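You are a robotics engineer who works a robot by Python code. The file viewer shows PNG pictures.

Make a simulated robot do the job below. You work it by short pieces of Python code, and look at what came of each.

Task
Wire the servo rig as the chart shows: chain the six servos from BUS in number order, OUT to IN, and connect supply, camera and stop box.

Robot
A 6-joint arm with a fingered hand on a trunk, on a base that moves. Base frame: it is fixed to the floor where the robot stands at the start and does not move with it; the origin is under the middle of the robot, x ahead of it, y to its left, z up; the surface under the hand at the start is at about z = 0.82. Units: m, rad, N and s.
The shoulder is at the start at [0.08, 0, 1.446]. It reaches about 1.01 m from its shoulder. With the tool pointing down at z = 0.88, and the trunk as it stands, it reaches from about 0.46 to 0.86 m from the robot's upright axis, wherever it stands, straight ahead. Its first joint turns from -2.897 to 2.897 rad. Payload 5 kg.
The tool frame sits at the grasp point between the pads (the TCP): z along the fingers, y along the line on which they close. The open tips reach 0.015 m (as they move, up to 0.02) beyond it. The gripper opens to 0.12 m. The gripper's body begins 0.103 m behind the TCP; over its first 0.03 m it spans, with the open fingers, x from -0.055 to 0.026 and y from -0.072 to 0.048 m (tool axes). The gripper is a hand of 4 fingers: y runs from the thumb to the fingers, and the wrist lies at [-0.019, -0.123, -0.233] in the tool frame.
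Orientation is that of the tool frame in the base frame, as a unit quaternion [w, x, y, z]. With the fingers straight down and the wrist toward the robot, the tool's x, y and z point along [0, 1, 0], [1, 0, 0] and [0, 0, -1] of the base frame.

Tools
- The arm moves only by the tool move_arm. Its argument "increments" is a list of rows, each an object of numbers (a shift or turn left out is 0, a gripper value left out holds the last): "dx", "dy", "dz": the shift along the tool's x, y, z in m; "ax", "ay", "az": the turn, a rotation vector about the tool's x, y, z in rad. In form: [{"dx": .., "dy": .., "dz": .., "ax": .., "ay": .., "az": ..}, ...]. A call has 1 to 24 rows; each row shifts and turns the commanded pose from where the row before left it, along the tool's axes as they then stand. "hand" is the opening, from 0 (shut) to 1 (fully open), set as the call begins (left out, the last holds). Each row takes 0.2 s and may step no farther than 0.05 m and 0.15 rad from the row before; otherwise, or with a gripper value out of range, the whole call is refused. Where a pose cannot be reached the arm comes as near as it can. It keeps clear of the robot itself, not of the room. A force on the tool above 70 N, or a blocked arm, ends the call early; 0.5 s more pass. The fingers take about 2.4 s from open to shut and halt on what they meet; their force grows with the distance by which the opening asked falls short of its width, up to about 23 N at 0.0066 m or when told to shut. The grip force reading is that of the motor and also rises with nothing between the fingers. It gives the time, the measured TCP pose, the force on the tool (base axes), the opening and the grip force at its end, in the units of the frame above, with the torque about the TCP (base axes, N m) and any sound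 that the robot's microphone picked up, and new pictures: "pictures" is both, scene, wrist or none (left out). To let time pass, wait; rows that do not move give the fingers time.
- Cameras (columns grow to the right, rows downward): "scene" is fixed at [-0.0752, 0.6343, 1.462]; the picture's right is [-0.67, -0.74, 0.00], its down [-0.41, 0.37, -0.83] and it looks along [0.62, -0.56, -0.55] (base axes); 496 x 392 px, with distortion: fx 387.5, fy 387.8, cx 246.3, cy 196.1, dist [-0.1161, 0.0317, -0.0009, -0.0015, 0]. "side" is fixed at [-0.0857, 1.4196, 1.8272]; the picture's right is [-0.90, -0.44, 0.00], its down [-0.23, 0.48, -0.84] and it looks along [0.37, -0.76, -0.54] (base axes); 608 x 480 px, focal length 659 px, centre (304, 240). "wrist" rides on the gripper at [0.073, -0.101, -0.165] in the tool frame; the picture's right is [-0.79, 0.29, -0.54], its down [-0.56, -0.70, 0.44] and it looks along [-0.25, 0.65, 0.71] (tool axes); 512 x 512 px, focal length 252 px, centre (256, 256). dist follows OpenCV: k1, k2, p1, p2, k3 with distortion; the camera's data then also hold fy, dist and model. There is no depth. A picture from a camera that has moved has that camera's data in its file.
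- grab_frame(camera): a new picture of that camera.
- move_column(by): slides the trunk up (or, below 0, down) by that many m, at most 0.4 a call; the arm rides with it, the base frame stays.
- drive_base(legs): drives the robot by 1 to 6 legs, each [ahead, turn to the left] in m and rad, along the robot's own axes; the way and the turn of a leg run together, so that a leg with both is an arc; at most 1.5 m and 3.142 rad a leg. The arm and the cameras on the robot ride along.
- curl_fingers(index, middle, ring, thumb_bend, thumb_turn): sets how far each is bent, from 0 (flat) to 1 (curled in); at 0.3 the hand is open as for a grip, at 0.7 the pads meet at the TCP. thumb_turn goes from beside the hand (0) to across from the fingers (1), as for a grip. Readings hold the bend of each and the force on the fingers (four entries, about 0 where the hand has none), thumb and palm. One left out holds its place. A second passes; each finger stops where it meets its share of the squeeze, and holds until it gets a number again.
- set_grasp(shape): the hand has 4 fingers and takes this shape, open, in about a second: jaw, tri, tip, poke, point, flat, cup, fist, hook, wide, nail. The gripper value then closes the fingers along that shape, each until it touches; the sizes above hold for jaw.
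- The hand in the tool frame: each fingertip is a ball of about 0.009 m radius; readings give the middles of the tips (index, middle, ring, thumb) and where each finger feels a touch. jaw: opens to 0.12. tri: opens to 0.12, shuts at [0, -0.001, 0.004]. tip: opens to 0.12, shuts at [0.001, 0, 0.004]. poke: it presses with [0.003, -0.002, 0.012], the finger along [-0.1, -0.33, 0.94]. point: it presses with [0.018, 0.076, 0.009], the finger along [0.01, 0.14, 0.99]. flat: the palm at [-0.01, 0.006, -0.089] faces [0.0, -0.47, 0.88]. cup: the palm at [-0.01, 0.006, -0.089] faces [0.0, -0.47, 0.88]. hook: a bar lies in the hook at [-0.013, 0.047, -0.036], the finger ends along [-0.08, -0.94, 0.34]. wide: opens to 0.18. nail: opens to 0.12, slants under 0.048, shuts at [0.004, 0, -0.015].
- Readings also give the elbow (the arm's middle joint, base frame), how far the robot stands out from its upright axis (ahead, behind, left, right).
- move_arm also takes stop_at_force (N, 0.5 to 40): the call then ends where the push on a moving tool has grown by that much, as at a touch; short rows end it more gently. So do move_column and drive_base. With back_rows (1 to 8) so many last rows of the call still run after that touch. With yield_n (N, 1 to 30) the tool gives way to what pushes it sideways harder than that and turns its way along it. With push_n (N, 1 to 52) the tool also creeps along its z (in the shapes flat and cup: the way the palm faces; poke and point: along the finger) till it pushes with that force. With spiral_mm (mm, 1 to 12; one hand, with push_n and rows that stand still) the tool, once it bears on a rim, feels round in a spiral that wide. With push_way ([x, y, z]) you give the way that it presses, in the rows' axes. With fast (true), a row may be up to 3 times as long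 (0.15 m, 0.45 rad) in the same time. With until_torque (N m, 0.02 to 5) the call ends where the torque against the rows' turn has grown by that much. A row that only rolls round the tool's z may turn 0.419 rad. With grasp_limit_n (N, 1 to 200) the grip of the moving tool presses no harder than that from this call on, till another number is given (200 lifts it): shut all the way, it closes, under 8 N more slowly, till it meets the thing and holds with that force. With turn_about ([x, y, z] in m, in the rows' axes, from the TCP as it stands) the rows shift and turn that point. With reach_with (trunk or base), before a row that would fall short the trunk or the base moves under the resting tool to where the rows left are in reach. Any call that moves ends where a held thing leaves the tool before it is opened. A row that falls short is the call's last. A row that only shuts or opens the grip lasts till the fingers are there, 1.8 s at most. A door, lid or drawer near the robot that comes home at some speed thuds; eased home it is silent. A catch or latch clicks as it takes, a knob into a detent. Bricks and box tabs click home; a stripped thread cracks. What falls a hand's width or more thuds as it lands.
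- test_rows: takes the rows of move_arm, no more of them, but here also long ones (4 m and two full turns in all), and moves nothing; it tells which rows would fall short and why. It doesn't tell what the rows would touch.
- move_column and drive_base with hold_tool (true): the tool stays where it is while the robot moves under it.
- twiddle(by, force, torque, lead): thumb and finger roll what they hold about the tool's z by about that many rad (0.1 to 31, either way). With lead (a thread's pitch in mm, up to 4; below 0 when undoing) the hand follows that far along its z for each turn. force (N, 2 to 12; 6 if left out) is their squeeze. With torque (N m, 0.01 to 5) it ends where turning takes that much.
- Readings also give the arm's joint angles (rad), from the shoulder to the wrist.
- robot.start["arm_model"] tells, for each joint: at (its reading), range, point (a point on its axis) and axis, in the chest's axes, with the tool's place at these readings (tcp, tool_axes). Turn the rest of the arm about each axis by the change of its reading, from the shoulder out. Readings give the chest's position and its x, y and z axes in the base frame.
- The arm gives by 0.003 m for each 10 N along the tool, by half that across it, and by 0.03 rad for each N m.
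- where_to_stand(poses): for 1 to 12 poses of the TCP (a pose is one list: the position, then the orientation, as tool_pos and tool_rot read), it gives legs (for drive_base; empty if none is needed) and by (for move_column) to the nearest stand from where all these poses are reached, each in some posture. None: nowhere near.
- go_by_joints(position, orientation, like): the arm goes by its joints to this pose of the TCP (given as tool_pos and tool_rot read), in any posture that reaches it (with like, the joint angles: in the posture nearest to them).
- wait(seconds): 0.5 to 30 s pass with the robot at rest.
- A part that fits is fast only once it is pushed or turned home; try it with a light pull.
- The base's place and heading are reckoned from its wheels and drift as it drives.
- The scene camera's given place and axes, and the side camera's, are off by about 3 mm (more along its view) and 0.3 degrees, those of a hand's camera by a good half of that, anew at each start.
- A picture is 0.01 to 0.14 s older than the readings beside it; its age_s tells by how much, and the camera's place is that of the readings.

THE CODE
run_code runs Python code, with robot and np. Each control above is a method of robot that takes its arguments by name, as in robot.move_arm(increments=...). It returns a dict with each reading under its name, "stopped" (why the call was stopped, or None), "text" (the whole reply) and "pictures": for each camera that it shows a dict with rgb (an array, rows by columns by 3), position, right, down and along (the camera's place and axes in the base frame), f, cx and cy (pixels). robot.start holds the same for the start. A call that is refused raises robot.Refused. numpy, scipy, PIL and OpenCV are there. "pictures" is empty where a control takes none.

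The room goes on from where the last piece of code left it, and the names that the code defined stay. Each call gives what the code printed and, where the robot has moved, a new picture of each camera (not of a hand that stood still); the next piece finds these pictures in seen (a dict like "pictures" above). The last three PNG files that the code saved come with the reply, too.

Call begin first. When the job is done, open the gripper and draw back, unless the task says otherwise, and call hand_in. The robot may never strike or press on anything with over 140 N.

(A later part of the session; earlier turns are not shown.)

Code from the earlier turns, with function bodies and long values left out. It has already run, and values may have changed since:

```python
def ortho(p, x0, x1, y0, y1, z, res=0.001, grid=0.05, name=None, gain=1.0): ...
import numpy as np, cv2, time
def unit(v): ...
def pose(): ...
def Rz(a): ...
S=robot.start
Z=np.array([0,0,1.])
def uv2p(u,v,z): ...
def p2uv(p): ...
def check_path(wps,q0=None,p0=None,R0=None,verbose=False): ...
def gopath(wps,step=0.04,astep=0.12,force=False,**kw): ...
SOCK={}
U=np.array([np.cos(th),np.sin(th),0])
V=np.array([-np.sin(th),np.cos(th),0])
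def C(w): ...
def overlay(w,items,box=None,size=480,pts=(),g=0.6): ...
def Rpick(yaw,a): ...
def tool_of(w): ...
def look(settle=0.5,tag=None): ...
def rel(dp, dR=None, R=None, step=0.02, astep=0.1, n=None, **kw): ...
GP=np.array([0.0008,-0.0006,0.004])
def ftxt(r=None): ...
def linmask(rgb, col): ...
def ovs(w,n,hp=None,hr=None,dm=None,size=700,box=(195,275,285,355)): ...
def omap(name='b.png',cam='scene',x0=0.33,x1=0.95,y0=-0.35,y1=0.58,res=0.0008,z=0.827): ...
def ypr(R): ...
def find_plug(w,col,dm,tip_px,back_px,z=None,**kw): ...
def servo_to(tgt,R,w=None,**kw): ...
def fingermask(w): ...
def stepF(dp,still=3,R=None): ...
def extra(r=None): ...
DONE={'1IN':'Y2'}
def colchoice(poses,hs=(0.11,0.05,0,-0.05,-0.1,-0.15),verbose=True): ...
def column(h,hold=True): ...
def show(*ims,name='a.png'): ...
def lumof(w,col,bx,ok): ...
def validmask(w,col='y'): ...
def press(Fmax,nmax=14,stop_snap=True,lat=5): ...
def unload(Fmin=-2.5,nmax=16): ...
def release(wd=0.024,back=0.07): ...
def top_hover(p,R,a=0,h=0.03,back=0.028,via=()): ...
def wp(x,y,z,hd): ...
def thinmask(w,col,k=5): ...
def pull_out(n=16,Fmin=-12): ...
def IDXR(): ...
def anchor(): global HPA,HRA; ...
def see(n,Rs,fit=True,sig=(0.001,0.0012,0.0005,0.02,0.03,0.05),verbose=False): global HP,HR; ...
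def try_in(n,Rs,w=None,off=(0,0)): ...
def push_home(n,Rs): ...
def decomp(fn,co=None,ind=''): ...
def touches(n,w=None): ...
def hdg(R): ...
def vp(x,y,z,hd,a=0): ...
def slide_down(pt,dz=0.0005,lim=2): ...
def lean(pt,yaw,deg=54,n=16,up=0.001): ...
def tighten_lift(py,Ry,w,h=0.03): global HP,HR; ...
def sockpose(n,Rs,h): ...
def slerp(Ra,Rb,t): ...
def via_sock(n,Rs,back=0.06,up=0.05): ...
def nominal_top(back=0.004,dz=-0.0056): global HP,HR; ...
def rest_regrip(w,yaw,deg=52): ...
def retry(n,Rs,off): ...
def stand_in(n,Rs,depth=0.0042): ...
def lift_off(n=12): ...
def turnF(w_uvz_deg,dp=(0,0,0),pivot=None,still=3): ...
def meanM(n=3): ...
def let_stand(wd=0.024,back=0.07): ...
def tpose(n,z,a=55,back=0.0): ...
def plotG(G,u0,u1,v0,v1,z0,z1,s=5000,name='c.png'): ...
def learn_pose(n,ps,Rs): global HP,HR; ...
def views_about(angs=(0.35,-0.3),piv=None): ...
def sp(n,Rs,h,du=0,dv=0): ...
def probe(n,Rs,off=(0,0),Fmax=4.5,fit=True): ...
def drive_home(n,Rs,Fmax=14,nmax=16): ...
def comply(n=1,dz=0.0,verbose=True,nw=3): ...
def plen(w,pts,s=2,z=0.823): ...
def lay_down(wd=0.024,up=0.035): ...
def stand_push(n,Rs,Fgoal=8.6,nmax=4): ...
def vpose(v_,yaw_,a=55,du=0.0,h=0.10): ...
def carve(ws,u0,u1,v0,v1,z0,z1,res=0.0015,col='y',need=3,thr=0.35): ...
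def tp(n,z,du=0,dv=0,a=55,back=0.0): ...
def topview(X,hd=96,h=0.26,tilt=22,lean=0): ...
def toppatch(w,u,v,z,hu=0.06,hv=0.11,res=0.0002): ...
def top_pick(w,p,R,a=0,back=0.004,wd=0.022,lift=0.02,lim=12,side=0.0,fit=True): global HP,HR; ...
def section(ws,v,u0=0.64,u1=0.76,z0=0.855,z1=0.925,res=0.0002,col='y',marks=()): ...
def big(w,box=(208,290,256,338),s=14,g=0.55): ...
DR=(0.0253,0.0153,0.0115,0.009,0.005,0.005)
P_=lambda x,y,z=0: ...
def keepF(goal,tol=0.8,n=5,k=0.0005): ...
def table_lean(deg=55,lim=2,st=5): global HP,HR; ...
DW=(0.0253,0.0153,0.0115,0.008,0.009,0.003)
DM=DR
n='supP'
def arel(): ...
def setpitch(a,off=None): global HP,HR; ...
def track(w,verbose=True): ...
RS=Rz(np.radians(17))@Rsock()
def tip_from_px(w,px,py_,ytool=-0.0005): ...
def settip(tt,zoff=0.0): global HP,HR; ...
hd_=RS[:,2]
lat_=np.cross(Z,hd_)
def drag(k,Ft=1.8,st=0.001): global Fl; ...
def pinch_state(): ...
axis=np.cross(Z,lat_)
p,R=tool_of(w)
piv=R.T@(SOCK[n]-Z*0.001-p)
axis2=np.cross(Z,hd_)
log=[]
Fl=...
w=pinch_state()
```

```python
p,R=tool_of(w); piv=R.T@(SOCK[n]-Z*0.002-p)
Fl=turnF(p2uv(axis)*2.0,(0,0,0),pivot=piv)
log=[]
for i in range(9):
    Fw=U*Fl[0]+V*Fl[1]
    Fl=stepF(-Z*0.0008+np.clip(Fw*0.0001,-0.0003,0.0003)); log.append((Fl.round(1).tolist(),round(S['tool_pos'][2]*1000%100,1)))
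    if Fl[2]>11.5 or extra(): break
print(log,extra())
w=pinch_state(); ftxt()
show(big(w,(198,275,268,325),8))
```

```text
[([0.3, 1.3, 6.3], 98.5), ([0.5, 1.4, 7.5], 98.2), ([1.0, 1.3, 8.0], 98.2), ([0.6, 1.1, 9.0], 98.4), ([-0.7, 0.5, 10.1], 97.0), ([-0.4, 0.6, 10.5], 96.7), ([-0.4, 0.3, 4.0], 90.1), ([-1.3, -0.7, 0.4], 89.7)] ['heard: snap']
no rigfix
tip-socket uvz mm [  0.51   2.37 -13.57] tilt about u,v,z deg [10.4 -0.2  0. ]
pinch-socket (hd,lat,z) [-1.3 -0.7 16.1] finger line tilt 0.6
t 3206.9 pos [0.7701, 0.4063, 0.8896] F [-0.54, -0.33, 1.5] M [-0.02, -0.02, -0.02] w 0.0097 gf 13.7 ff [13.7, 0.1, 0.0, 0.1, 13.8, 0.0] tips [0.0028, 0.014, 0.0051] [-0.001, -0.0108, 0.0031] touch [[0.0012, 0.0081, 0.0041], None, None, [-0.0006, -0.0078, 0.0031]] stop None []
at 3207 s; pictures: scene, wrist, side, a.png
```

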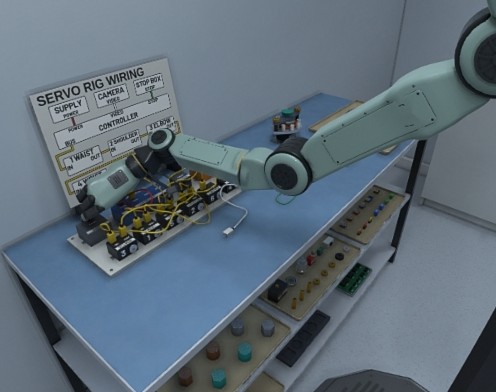

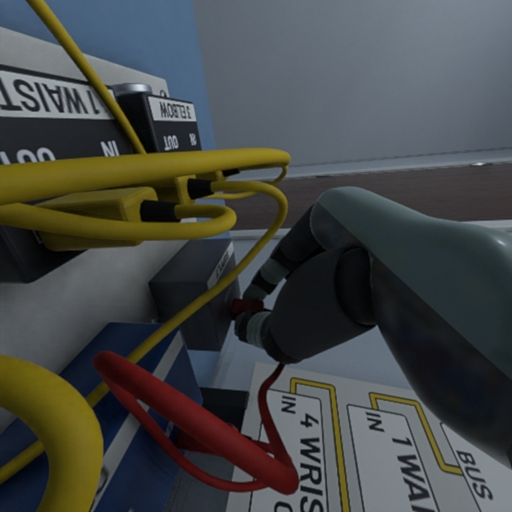

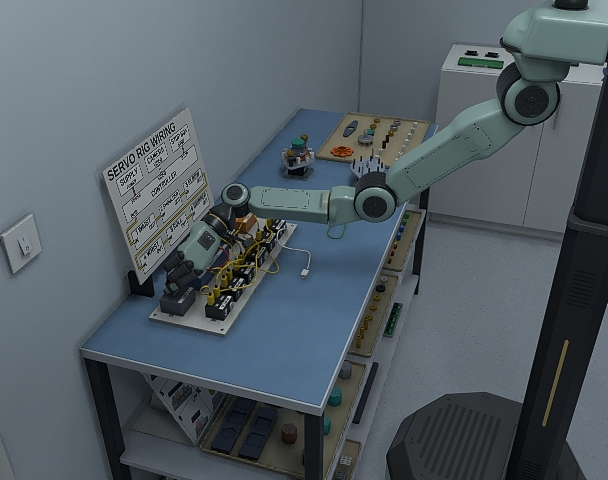

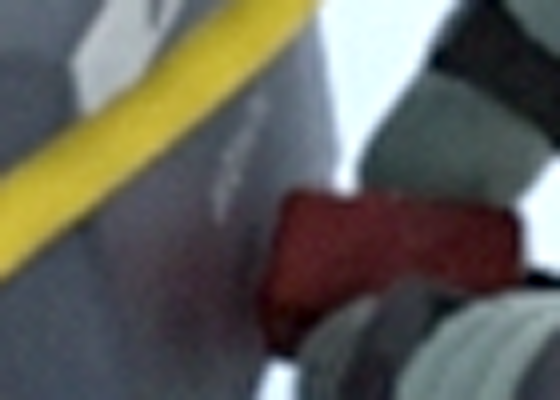

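```python
F,_=press(7,nmax=4,stop_snap=False)
w=look(); i1=big(w,(198,275,268,325),8)
F=unload(Fmin=-1.8); print(F)
w=look(); i2=big(w,(198,275,268,325),8); ftxt()
show(i1,i2)
```

```text
press 2.5/89.8 4.0/89.6 3.9/89.6 5.1/89.3 F [-0.5 -0.4  5.1]
pull 4.5/89.4 2.6/89.5 1.7/89.8 0.8/89.9 -0.6/90.1 -2.8/90.0 F [-2.4 -1.8 -2.8]
[-2.4276 -1.8077 -2.76  ]
t 3216.9 pos [0.7697, 0.406, 0.89] F [-2.36, -2.03, -2.46] M [-0.02, 0.01, 0.02] w 0.0097 gf 13.5 ff [13.2, 0.0, 0.0, 0.1, 14.3, 0.1] tips [0.0028, 0.014, 0.0051] [-0.0008, -0.0124, 0.0028] touch [[0.0008, 0.0079, 0.0037], None, None, [0.0, -0.0082, 0.0039]] stop None []
at 3217 s; pictures: scene, wrist, side, a.png
```

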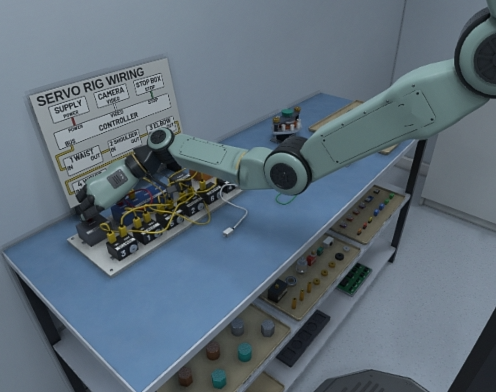

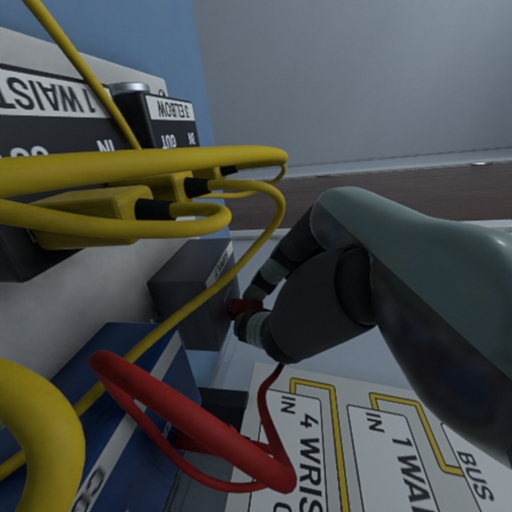

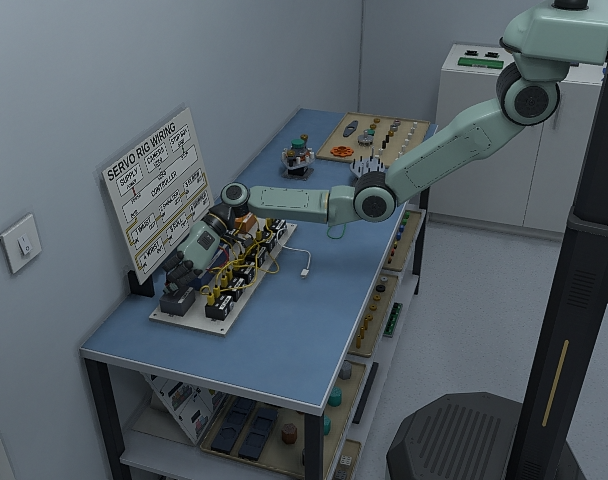

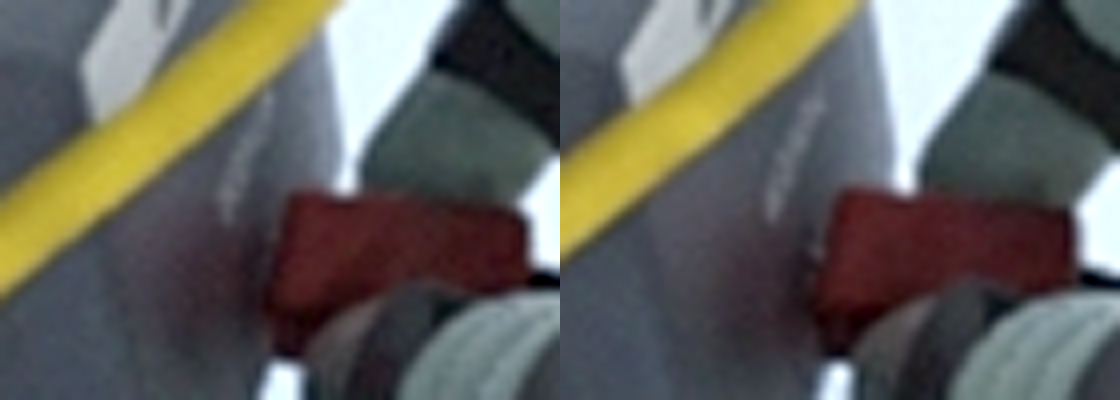

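```python
DONE['supP']=True
release()
ftxt()
r=rel(Z*0.07-U*0.01,step=0.015,stop_at_force=3); ftxt()
w=look()
show(w['rgb'])
```

```text
t 3222.9 pos [0.7286, 0.3779, 0.9436] F [-0.5, 0.2, 0.3] M [0.05, 0.0, -0.01] w 0.0234 gf 0.0 ff [0.1, 0.0, 0.0, 0.0, 0.0, 0.0] tips [0.002, 0.0208, 0.0052] [0.0004, -0.0234, 0.0043] touch None stop None []
t 3226.2 pos [0.7198, 0.3765, 1.0139] F [0.2, 0.0, 0.5] M [0.01, 0.0, -0.01] w 0.0234 gf 0.0 ff [0.0, 0.0, 0.1, 0.0, 0.0, 0.0] tips [0.002, 0.0208, 0.0052] [0.0004, -0.0234, 0.0043] touch None stop None []
at 3227 s; pictures: scene, wrist, side, a.png
```

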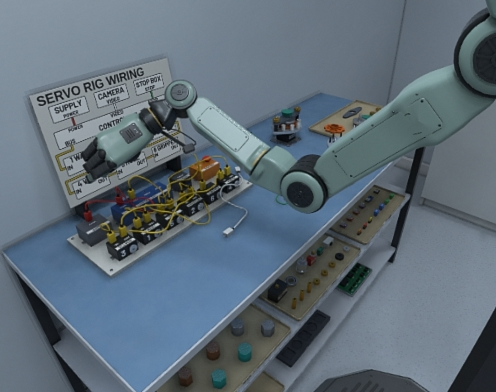

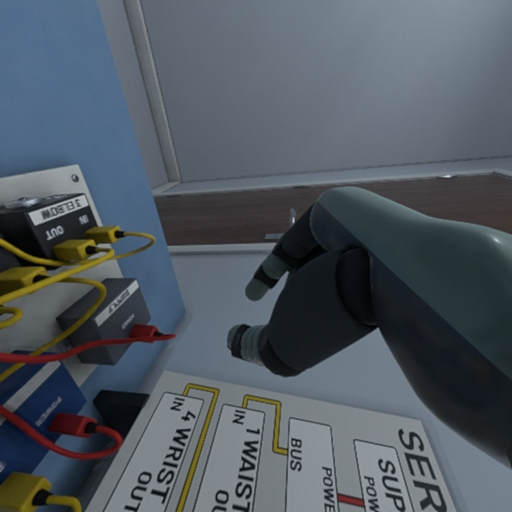

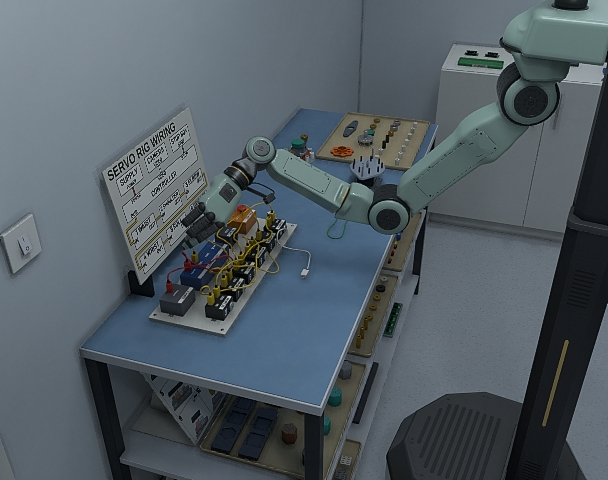

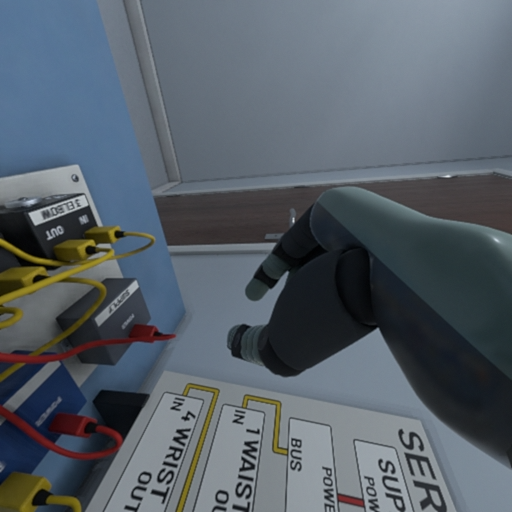

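```python
p,R=pose()
t1=topview(uv2p(0.76,0.07,0.87),hd=96,h=0.31)
mid=((p+t1[0])/2+Z*0.05-U*0.03,slerp(R,t1[1],0.5))
print(t1[0],check_path([mid,t1]))
gopath([mid,t1],step=0.03,astep=0.12,stop_at_force=None) if False else gopath([mid,t1],step=0.03,astep=0.12)
w=look()
im=toppatch(w,0.775,0.07,0.8703,0.19,0.10,0.0003)
show(im)
```

```text
[0.7836 0.0996 0.9892] (5.2512693988667953e-08, np.float64(0.16141043121997423), np.float64(1.030132996428849), array([-0.1137,  0.9646,  0.    ,  1.0275, -0.0022, -1.7304,  0.0083]))
at 3231 s; pictures: scene, wrist, side, a.png
```

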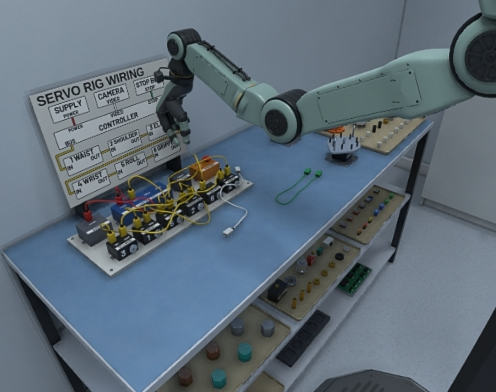

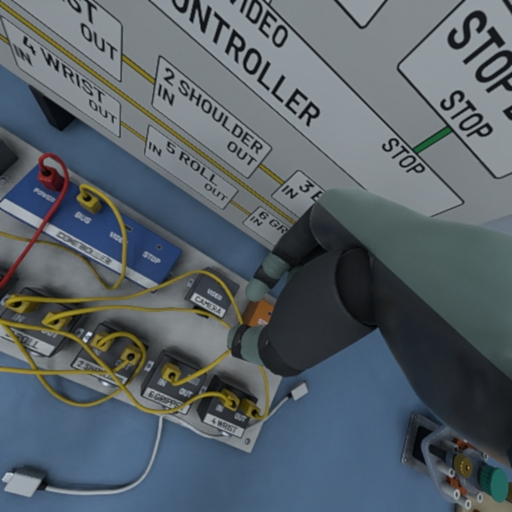

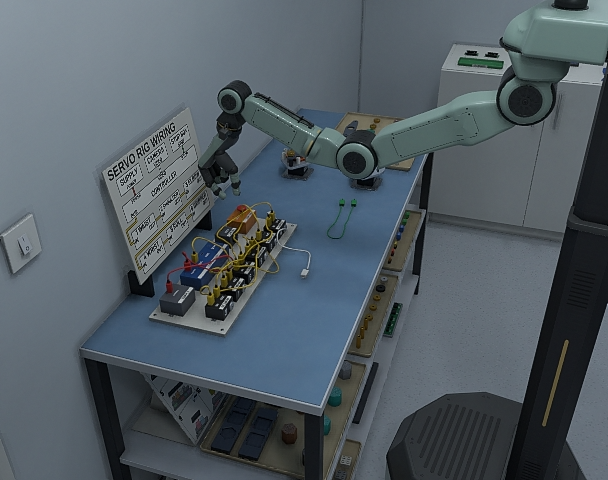

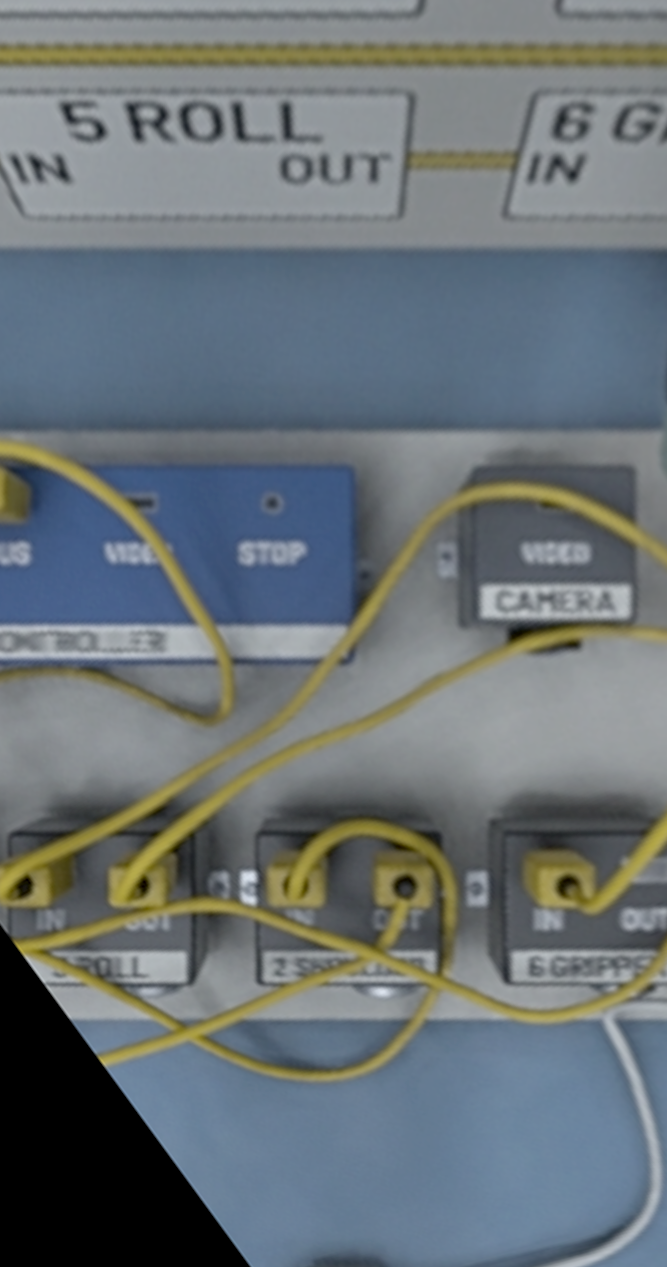

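```python
print(np.array(S['fingertips']).round(4))
for k in SOCK: print(k,p2uv(SOCK[k]).round(4),DONE.get(k))
WTOP=w
decomp(section); decomp(linmask); decomp(lumof); decomp(validmask); decomp(thinmask); decomp(fingermask)
```

```text
[[ 0.002   0.0208  0.0052]
 [-0.012  -0.0049 -0.0556]
 [-0.0335 -0.0082 -0.0647]
 [ 0.0004 -0.0234  0.0043]]
3IN [0.705  0.3079 0.8644] Y1
3OUT [0.7051 0.278  0.8644] Y5
1IN [0.7052 0.2318 0.8644] Y2
1OUT [0.7052 0.2018 0.8644] Y3
5IN [0.7052 0.1556 0.8644] Y4
5OUT [0.7052 0.1255 0.8644] Y6
2IN [0.7051 0.0794 0.8644] Y3
2OUT [0.7051 0.0494 0.8644] Y1
6IN [0.7051 0.0033 0.8644] Y6
6OUT [ 0.7051 -0.0267  0.8644] None
4IN [ 0.7051 -0.0727  0.8644] Y5
4OUT [ 0.7051 -0.1028  0.8644] Y4
supP [0.8166 0.3029 0.8703] True
cP [0.8166 0.2077 0.8703] True
BUS [0.8166 0.1678 0.8703] Y2
cV [0.8166 0.1276 0.8703] None
cS [0.8166 0.0875 0.8703] None
camV [0.8166 0.0023 0.8703] None
boxS [ 0.8166 -0.0757  0.8703] None
def section (ws, v, u0=0.64, u1=0.76, z0=0.855, z1=0.925, res=0.0002, col='y', marks=())
  us=np.arange(u0,u1,res); zs=np.arange(z1,z0,-res); _=np.meshgrid(us,zs); UU=_0; ZZ=_1; P=(((UU[(Ellipsis, None)]*U)+(v*V))+(ZZ[(Ellipsis, None)]*Z)); acc=[]; L216: for(ws)>L812; w_=it; d=(P-np.array(w_['position'])); zc=(d@np.array(w_['along'])); x=((((d@np.array(w_['right']))/zc)*w_['f'])+w_['cx']); y=((((d@np.array(w_['down']))/zc)*w_['f'])+w_['cy']); acc.append(cv2.remap(colmask(w_['rgb'],col).astype(np.float32),x.astype(np.float32),y.astype(np.float32),cv2.INTER_LINEAR)); >L216; L812: acc=np.array(acc); m=acc.mean(0); mn=acc.min(0); im=(np.stack([mn,(m**2),(m*0.6)],-1)*255).astype(np.uint8).copy(); L1174: for(np.arange((np.ceil((u0*100))/100),u1,0.01))>L1344; u=it; c=int(((u-u0)/res)); cv2.line(im,(c,0),(c,8),(255, 255, 255),1); cv2.putText(im,('%.2f'%u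),((c-14),20),0,0.35,(255, 255, 255)); >L1174; L1344: np.arange((np.ceil((u0*100))/100),u1,0.01); L1444: for(np.arange((np.ceil((z0*100))/100),z1,0.01))>L1614; z=it; r=int(((z1-z)/res)); cv2.line(im,(0,r),(8,r),(255, 255, 255),1); cv2.putText(im,('%.2f'%z),(10,(r+4)),0,0.35,(255, 255, 255)); >L1444; L1614: np.arange((np.ceil((z0*100))/100),z1,0.01); L1622: for(marks)>L1834; _=it; u=_0; z=_1; cv2.rectangle(im,(int((((u-0.00575)-u0)/res)),int((((z1-z)-0.0253)/res))),(int((((u+0.00575)-u0)/res)),int(((z1-z)/res))),(255, 80, 80),1); >L1622; L1834: return im;
def linmask (rgb, col)
  c=chroma(rgb,col); k=np.ones((5, 5),np.uint8); hi=cv2.dilate(c,k); lo=cv2.erode(c,k); hard=colmask(rgb,col); fr=((c-lo)/np.maximum((hi-lo),1)); edge=((cv2.dilate(hard,k)>0.8)&(cv2.erode(hard,k)<0.2)); return np.where(edge,np.where((cv2.erode(hard,np.ones((3, 3),np.uint8))>0.9),1,fr),hard).astype(np.float32);
def lumof (w, col, bx, ok)
  f=w['rgb'][((bx[1],bx[3]),(bx[0],bx[2]))].astype(np.float32); L={('y', 'r', 'g', 'w'):((f[(Ellipsis, 0)]+f[(Ellipsis, 1)])/2),f[(Ellipsis, 0)],f[(Ellipsis, 1)],f.mean(-1)}[col]; wt=(cv2.erode((colmask(w['rgb'],col)>0.85).astype(np.uint8),np.ones((2, 2),np.uint8))[((bx[1],bx[3]),(bx[0],bx[2]))]*ok); mu=((L*wt).sum()/(wt.sum()+1e-06)); return ((L/(mu+1e-06)),wt.astype(np.float32));
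def validmask (w, col='y')
  ok=np.zeros((512, 512),np.uint8); sh=int(round(((0.0148-DM[1])*500))); cv2.fillPoly(ok,[np.array([[200,280],[272,280],[269,305],[267,(314-sh)],[254,(315-sh)],[247,(313-sh)],[240,(315-sh)],[233,(318-sh)],[229,(323-sh)],[226,335],[226,345],[200,345]])],1); return ok.astype(np.float32);
def thinmask (w, col, k=5)
  h=(colmask(w['rgb'],col)>0.45).astype(np.uint8); op=cv2.morphologyEx(h,cv2.MORPH_OPEN,np.ones((k,k),np.uint8)); thin=(h&(1-cv2.dilate(op,np.ones((4, 4),np.uint8)))); return (cv2.dilate(thin,np.ones((5, 5),np.uint8))&(1-cv2.erode(op,np.ones((3, 3),np.uint8))));
def fingermask (w)
  f=cv2.GaussianBlur(w['rgb'].astype(np.float32),(0, 0),0.7); B=f[(Ellipsis, 2)]; G=f[(Ellipsis, 1)]; R=f[(Ellipsis, 0)]; s=(((R+G)+B)+10); m=((((((G-R)/s)>0.018)&(((G-R)/s)<0.1))&(((G-B)/s)>-0.012))&(((G-B)/s)<0.06)); m=cv2.morphologyEx(m.astype(np.uint8),cv2.MORPH_OPEN,np.ones((3, 3),np.uint8)); return cv2.dilate(m,np.ones((3, 3),np.uint8));
at 3231 s; pictures: none, as the robot has not moved
```

```python
t2=topview(np.array([0.66,-0.13,0.83]),hd=96,h=0.30)
t2=(t2[0]+np.array([0.03,-0.03,0.04]),t2[1])
print(t2[0],check_path([t2]))
gopath([t2],step=0.03)
w=look(); WTOP2=w
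ortho(w,0.46,0.88,-0.33,0.20,0.827,0.00045,name='b.png',gain=1.3)
```

```text
[ 0.7293 -0.2293  0.9792] (1.5198105992508992e-08, np.float64(0.0825663720605907), np.float64(1.1187666996342083), array([ 0.3832,  0.9242,  0.    ,  1.0809,  0.1242, -1.7714, -0.4488]))
at 3235 s; pictures: scene, wrist, side, b.png
```

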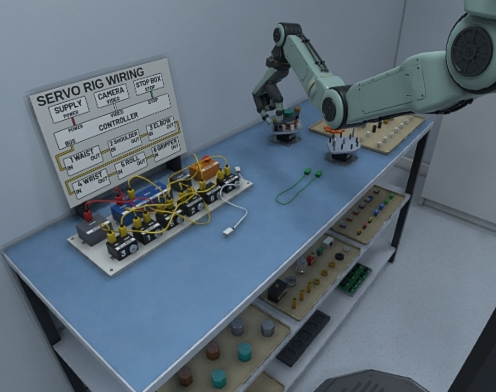

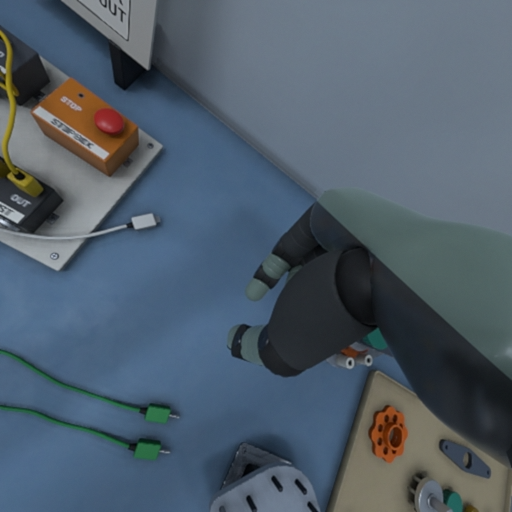

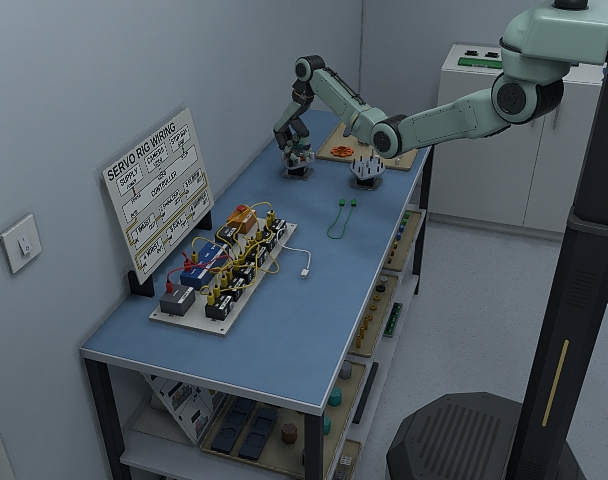

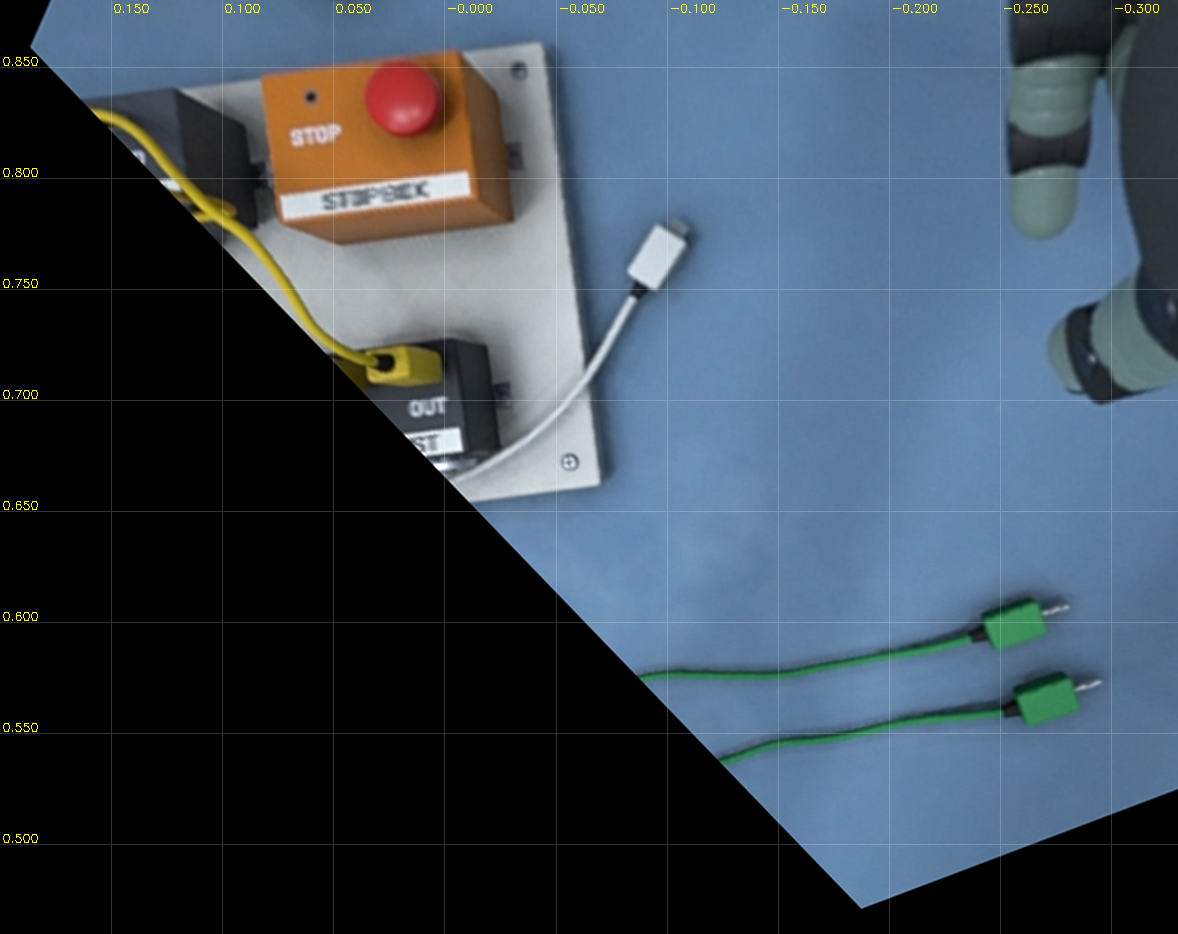

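```python
COL='w'; DM=DW
pw,Rw,c=find_plug(w,'w',DW,(160,219),(133,224)); print(pw,ypr(Rw),c)
im=overlay(w,[(pw,Rw,DW)],size=360)
pg1,Rg1,c=find_plug(w,'g',DR,(178,416),(147,411)); print(pg1,ypr(Rg1),c)
pg2,Rg2,c=find_plug(w,'g',DR,(169,452),(136,447)); print(pg2,ypr(Rg2),c)
im2=overlay(w,[(pg1,Rg1,DR)],size=360)
hw=ypr(Rw)[0]+180
colchoice([vp(pw[0],pw[1],0.832,hw),vp(pw[0],pw[1],0.89,hw),vp(0.70,-0.15,0.85,175),vp(0.63,-0.13,0.85,215),vp(0.60,-0.05,0.835,255)],hs=(0.1,0.05,0,-0.05,-0.1,-0.14))
show(im,im2)
```

```text
[ 0.7638 -0.0952  0.8267] [-31.8739  -0.       0.    ] 21.630990223613537
[ 0.599  -0.2558  0.8267] [-71.4301  -0.       0.    ] 21.907469554476958
[ 0.5655 -0.2702  0.8267] [-71.7511  -0.       0.    ] 27.2384231448475
0.1 [-1.88 -1.07 -1.86 -1.58 -1.27]
0.05 [-1.17 -0.46 -1.23 -0.95 -0.62]
0 [-0.55  0.18 -0.66 -0.39  0.03]
-0.05 [ 0.11  0.42 -0.16  0.05 -0.56]
-0.1 [ 0.4   0.43  0.25 -0.55 -1.25]
-0.14 [ 0.47  0.35  0.15 -1.   -1.71]
at 3235 s; pictures: a.png
```

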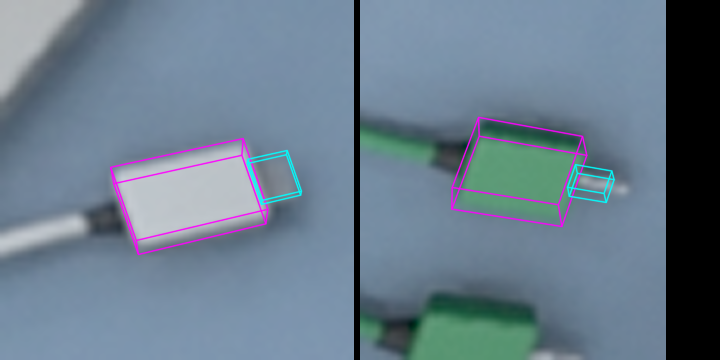

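```python
column(-0.11)
Rf=Rw@Rz(np.pi)
DWF=(0.0253,0.0153,0.0115,0.0001,0.0001,0.0001)
DM=DWF
w,p1,R1,im=top_hover(pw,Rf,via=[vp(0.77,-0.13,0.93,hw-10)],back=0.022)
show(im,w['rgb'])
```

```text
plug [ 0.7638 -0.0957  0.8267] [147.  -0.   0.] moved 0.5 cost 86
at 3239 s; pictures: scene, wrist, side, a.png
```

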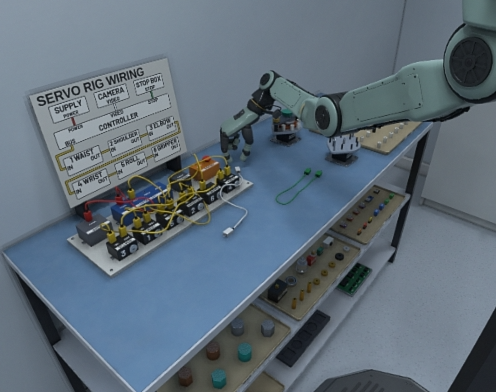

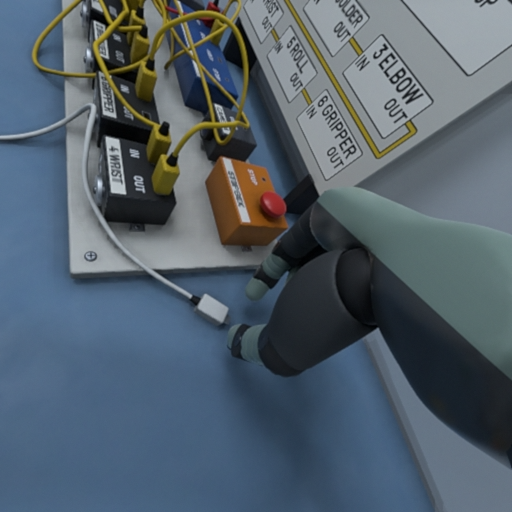

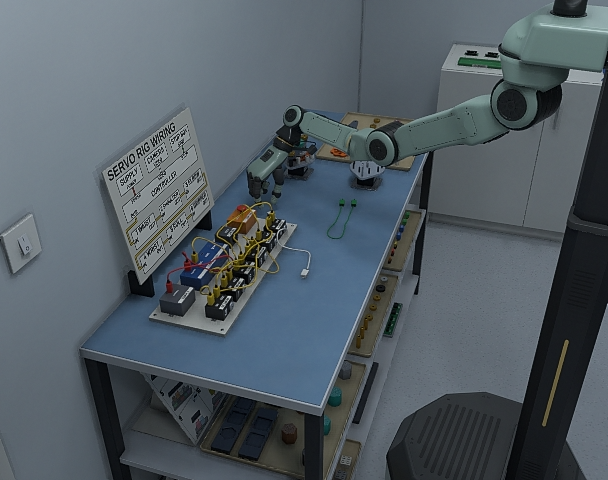

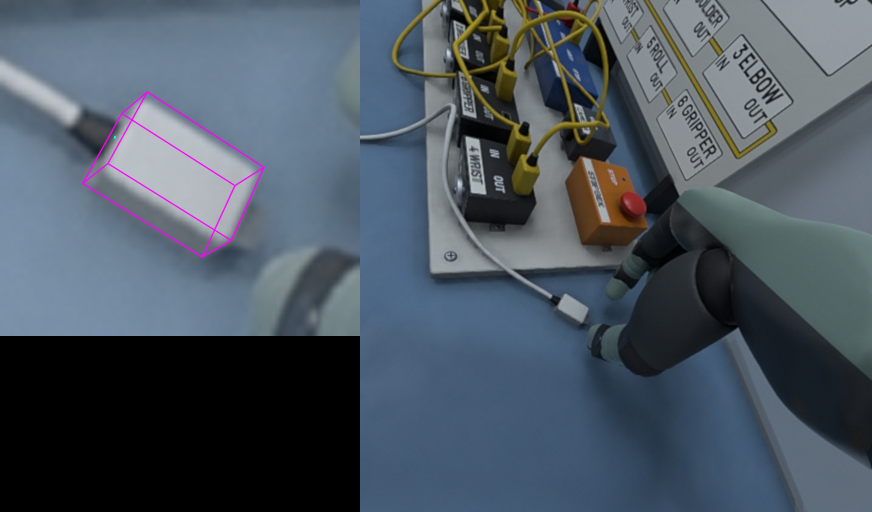

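```python
servo_to(p1+Z*0.022-Rpick(np.radians(147.5),0)@GP,Rpick(np.radians(147.5),0),w,step=0.006,stop_at_force=2)
ftxt()
if not S['stopped']:
    w=look()
    w,im=top_pick(w,p1,Rz(np.radians(147.5)),back=0.0,fit=False,lift=0.012)
    show(im,w['rgb'])
```

```text
t 3240.5 pos [0.7649, -0.0942, 0.8542] F [0.1, 0.7, 0.9] M [-0.03, -0.01, -0.01] w 0.0234 gf 0.0 ff [0.0, 0.1, 0.1, 0.0, 0.0, 0.0] tips [0.002, 0.0208, 0.0052] [0.0004, -0.0234, 0.0043] touch None stop None []
plug centre from pinch [-1.3  1.  -5. ] pinch height 10.8 ff [2.5, 0.1, 0.0, 0.0, 0.1, 0.1]
t 3252.9 pos [0.7644, -0.0944, 0.8471] F [0.0, 0.14, -0.4] M [0.01, -0.02, 0.02] w 0.0116 gf 12.8 ff [10.7, 0.0, 0.0, 0.0, 10.7, 0.0] tips [0.0027, 0.0142, 0.0049] [0.0009, -0.0151, 0.0029] touch [[0.0018, 0.0075, 0.0056], None, None, [0.0011, -0.008, 0.0028]] stop None []
at 3253 s; pictures: scene, wrist, side, a.png
```

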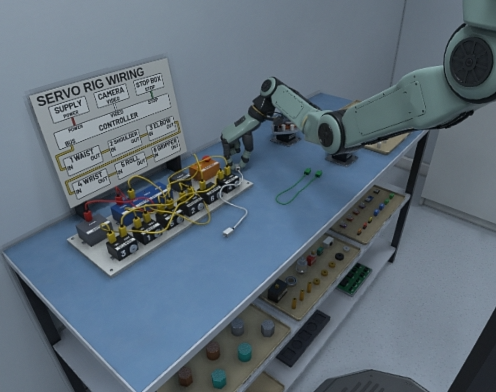

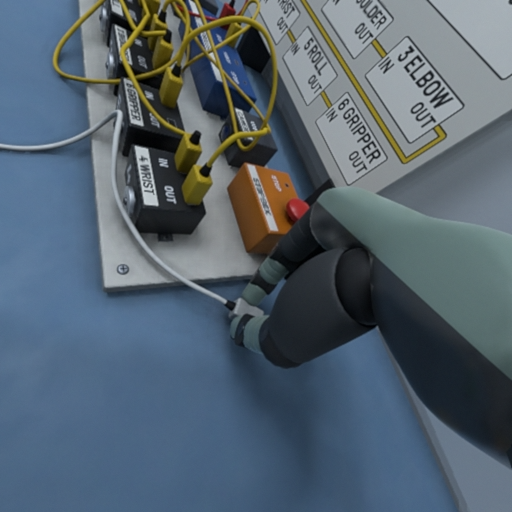

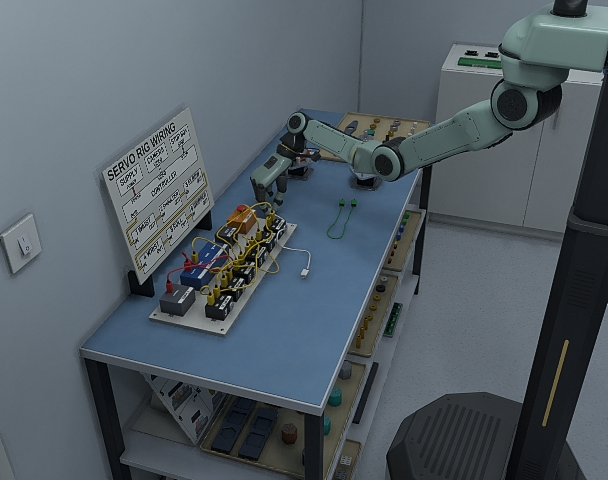

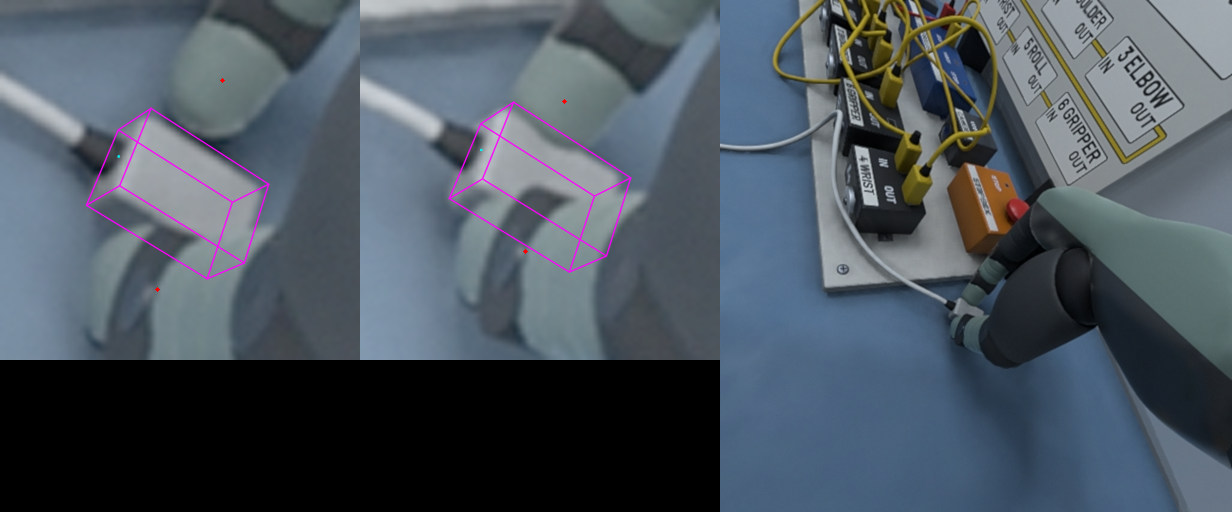

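```python
gopath([wp(0.735,-0.15,0.84,135),wp(0.68,-0.20,0.84,125)],step=0.012,astep=0.08,stop_at_force=2.5)
ftxt()
w=look()
s=omap(x0=0.42,x1=0.88,y0=-0.35,y1=0.3,res=0.0008)
```

```text
t 3258.8 pos [0.6801, -0.1996, 0.8492] F [-0.9, 0.5, -0.1] M [-0.01, 0.01, -0.02] w 0.0111 gf 11.6 ff [10.6, 0.0, 0.0, 0.0, 10.4, 0.0] tips [0.0027, 0.0142, 0.0049] [0.0017, -0.0149, 0.0029] touch [[0.0031, 0.008, 0.0051], None, None, [0.0023, -0.0082, 0.0039]] stop None []
at 3259 s; pictures: scene, wrist, side, b.png
```

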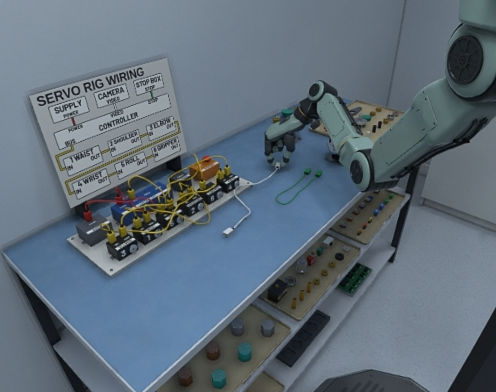

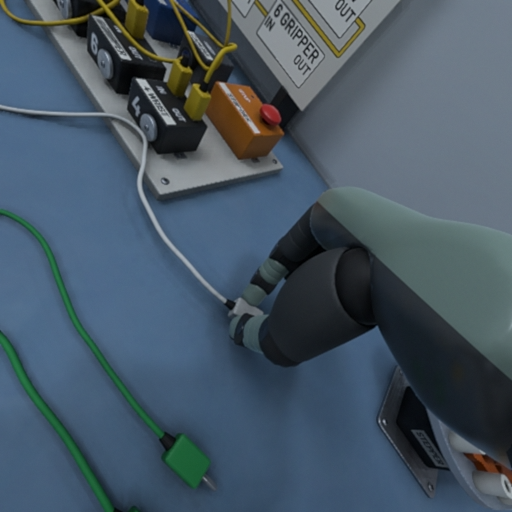

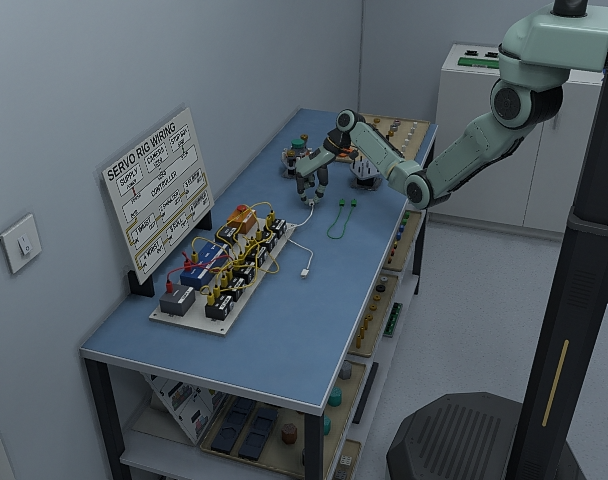

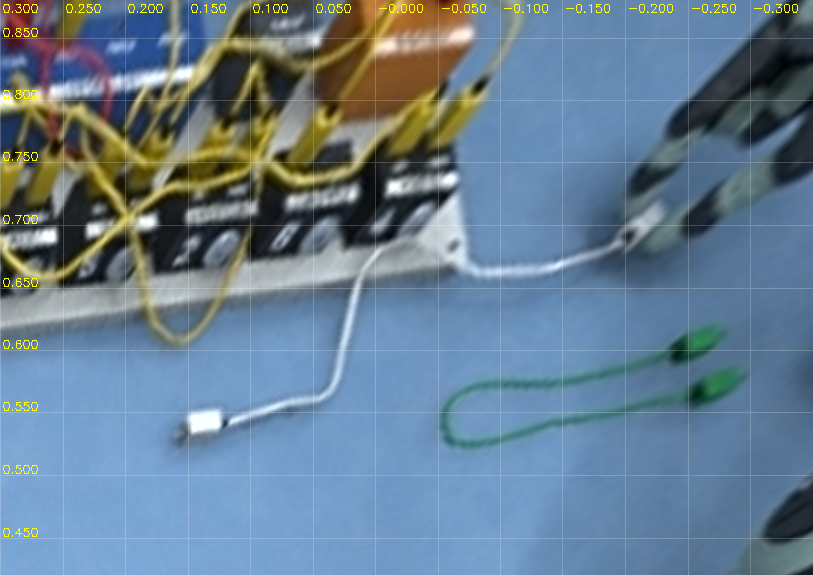

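```python
gopath([wp(0.665,-0.275,0.84,112)],step=0.012,astep=0.08,stop_at_force=2.5)
ftxt()
w=look()
s=omap(x0=0.42,x1=0.88,y0=-0.35,y1=0.3,res=0.0008)
for hd,x,y in [(170,0.62,-0.13),(200,0.59,-0.08),(230,0.57,-0.04),(250,0.56,-0.02),(20,0.58,-0.06),(0,0.58,-0.06),(52,0.662,-0.068)]:
    print(hd,x,y,end=' '); 
    import io,contextlib
    b=io.StringIO()
    with contextlib.redirect_stdout(b): colchoice([vp(x,y,0.835,hd)],hs=(0.1,0.05,0,-0.05,-0.1))
    print(b.getvalue().replace('\n',' | '))
colchoice([vp(0.665,-0.064,0.84,52,55),vp(0.665,-0.064,0.84,52,25)],hs=(0.1,0.05,0,-0.05,-0.1))
```

```text
t 3263.0 pos [0.6647, -0.2725, 0.8484] F [-0.7, -0.6, 0.1] M [-0.01, -0.04, 0.0] w 0.0106 gf 12.0 ff [10.5, 0.0, 0.0, 0.0, 10.6, 0.1] tips [0.0025, 0.0139, 0.005] [0.0018, -0.0154, 0.0043] touch [[0.0019, 0.0074, 0.0054], None, None, [0.001, -0.0074, 0.004]] stop None []
170 0.62 -0.13 0.1 [-0.39] | 0.05 [0.32] | 0 [0.32] | -0.05 [0.19] | -0.1 [0.08] | 
200 0.59 -0.08 0.1 [-0.48] | 0.05 [0.26] | 0 [0.12] | -0.05 [-0.19] | -0.1 [-1.23] | 
230 0.57 -0.04 0.1 [-0.56] | 0.05 [0.18] | 0 [-0.19] | -0.05 [-1.18] | -0.1 [-1.91] | 
250 0.56 -0.02 0.1 [-0.52] | 0.05 [0.11] | 0 [-0.55] | -0.05 [-1.4] | -0.1 [-2.23] | 
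20 0.58 -0.06 0.1 [0.45] | 0.05 [0.43] | 0 [0.43] | -0.05 [0.32] | -0.1 [0.21] | 
0 0.58 -0.06 0.1 [0.5] | 0.05 [0.37] | 0 [0.25] | -0.05 [0.13] | -0.1 [0.03] | 
52 0.662 -0.068 0.1 [0.54] | 0.05 [0.51] | 0 [0.51] | -0.05 [0.52] | -0.1 [0.54] | 
0.1 [0.39 0.42]
0.05 [0.37 0.39]
0 [0.33 0.38]
-0.05 [0.31 0.39]
-0.1 [0.26 0.41]
at 3264 s; pictures: scene, wrist, side, b.png
```

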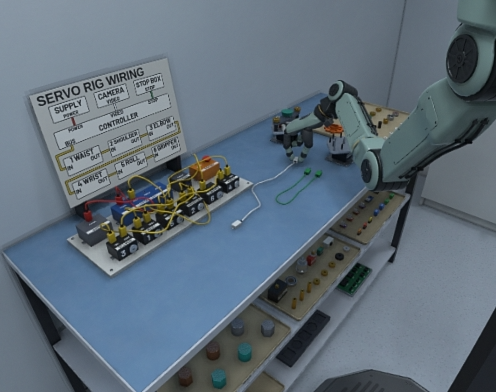

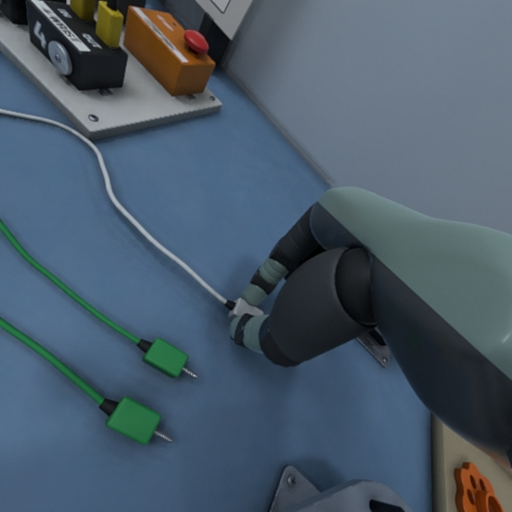

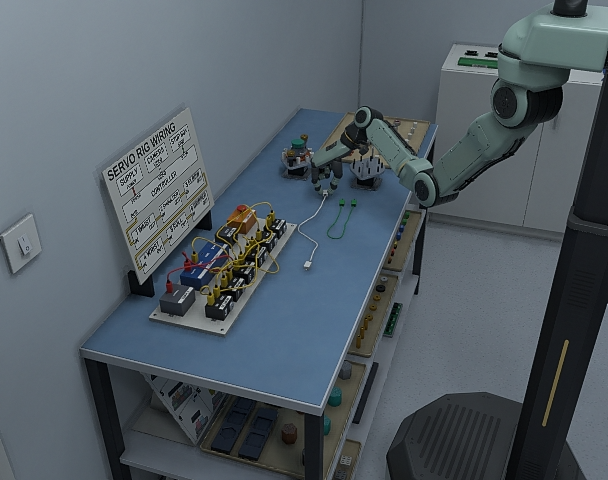

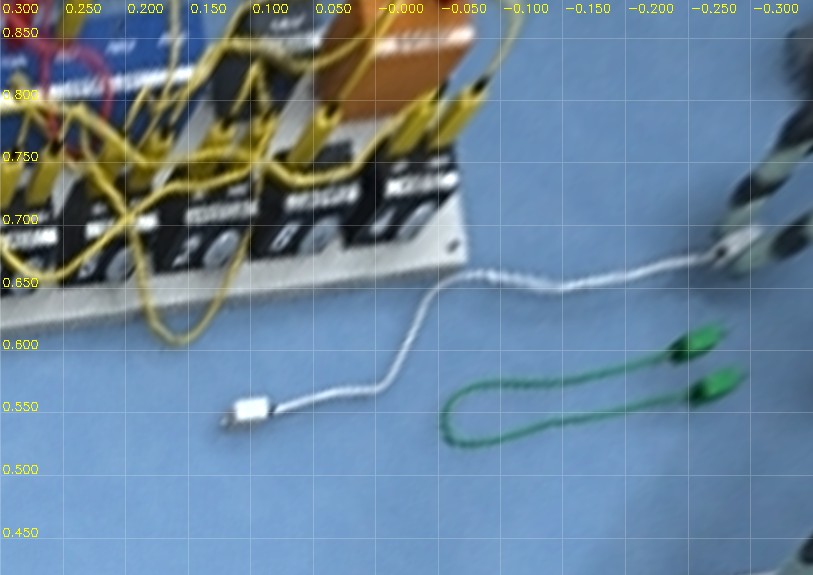

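```python
column(0.04)
wps=[wp(0.64,-0.16,0.843,132),wp(0.615,-0.06,0.843,165),wp(0.58,0.02,0.843,215)]
print(check_path(wps))
gopath(wps,step=0.012,astep=0.08,stop_at_force=2.5)
ftxt()
w=look()
s=omap(x0=0.38,x1=0.8,y0=-0.35,y1=0.4,res=0.0008)
```

```text
(6.657704040083808e-08, np.float64(0.10320172749269774), np.float64(1.0259758852912009), array([ 0.1172,  0.5899,  0.    ,  0.8508,  0.4887, -1.8701, -2.2559]))
t 3280.3 pos [0.5786, 0.0201, 0.8506] F [0.7, 0.6, -0.2] M [0.03, 0.04, -0.03] w 0.0119 gf 11.7 ff [11.8, 0.1, 0.0, 0.0, 12.0, 0.0] tips [0.0019, 0.0141, 0.0048] [-0.0003, -0.0142, 0.0031] touch [[0.0021, 0.0075, 0.0051], None, None, [0.0002, -0.0083, 0.0026]] stop None []
at 3281 s; pictures: scene, wrist, side, b.png
```

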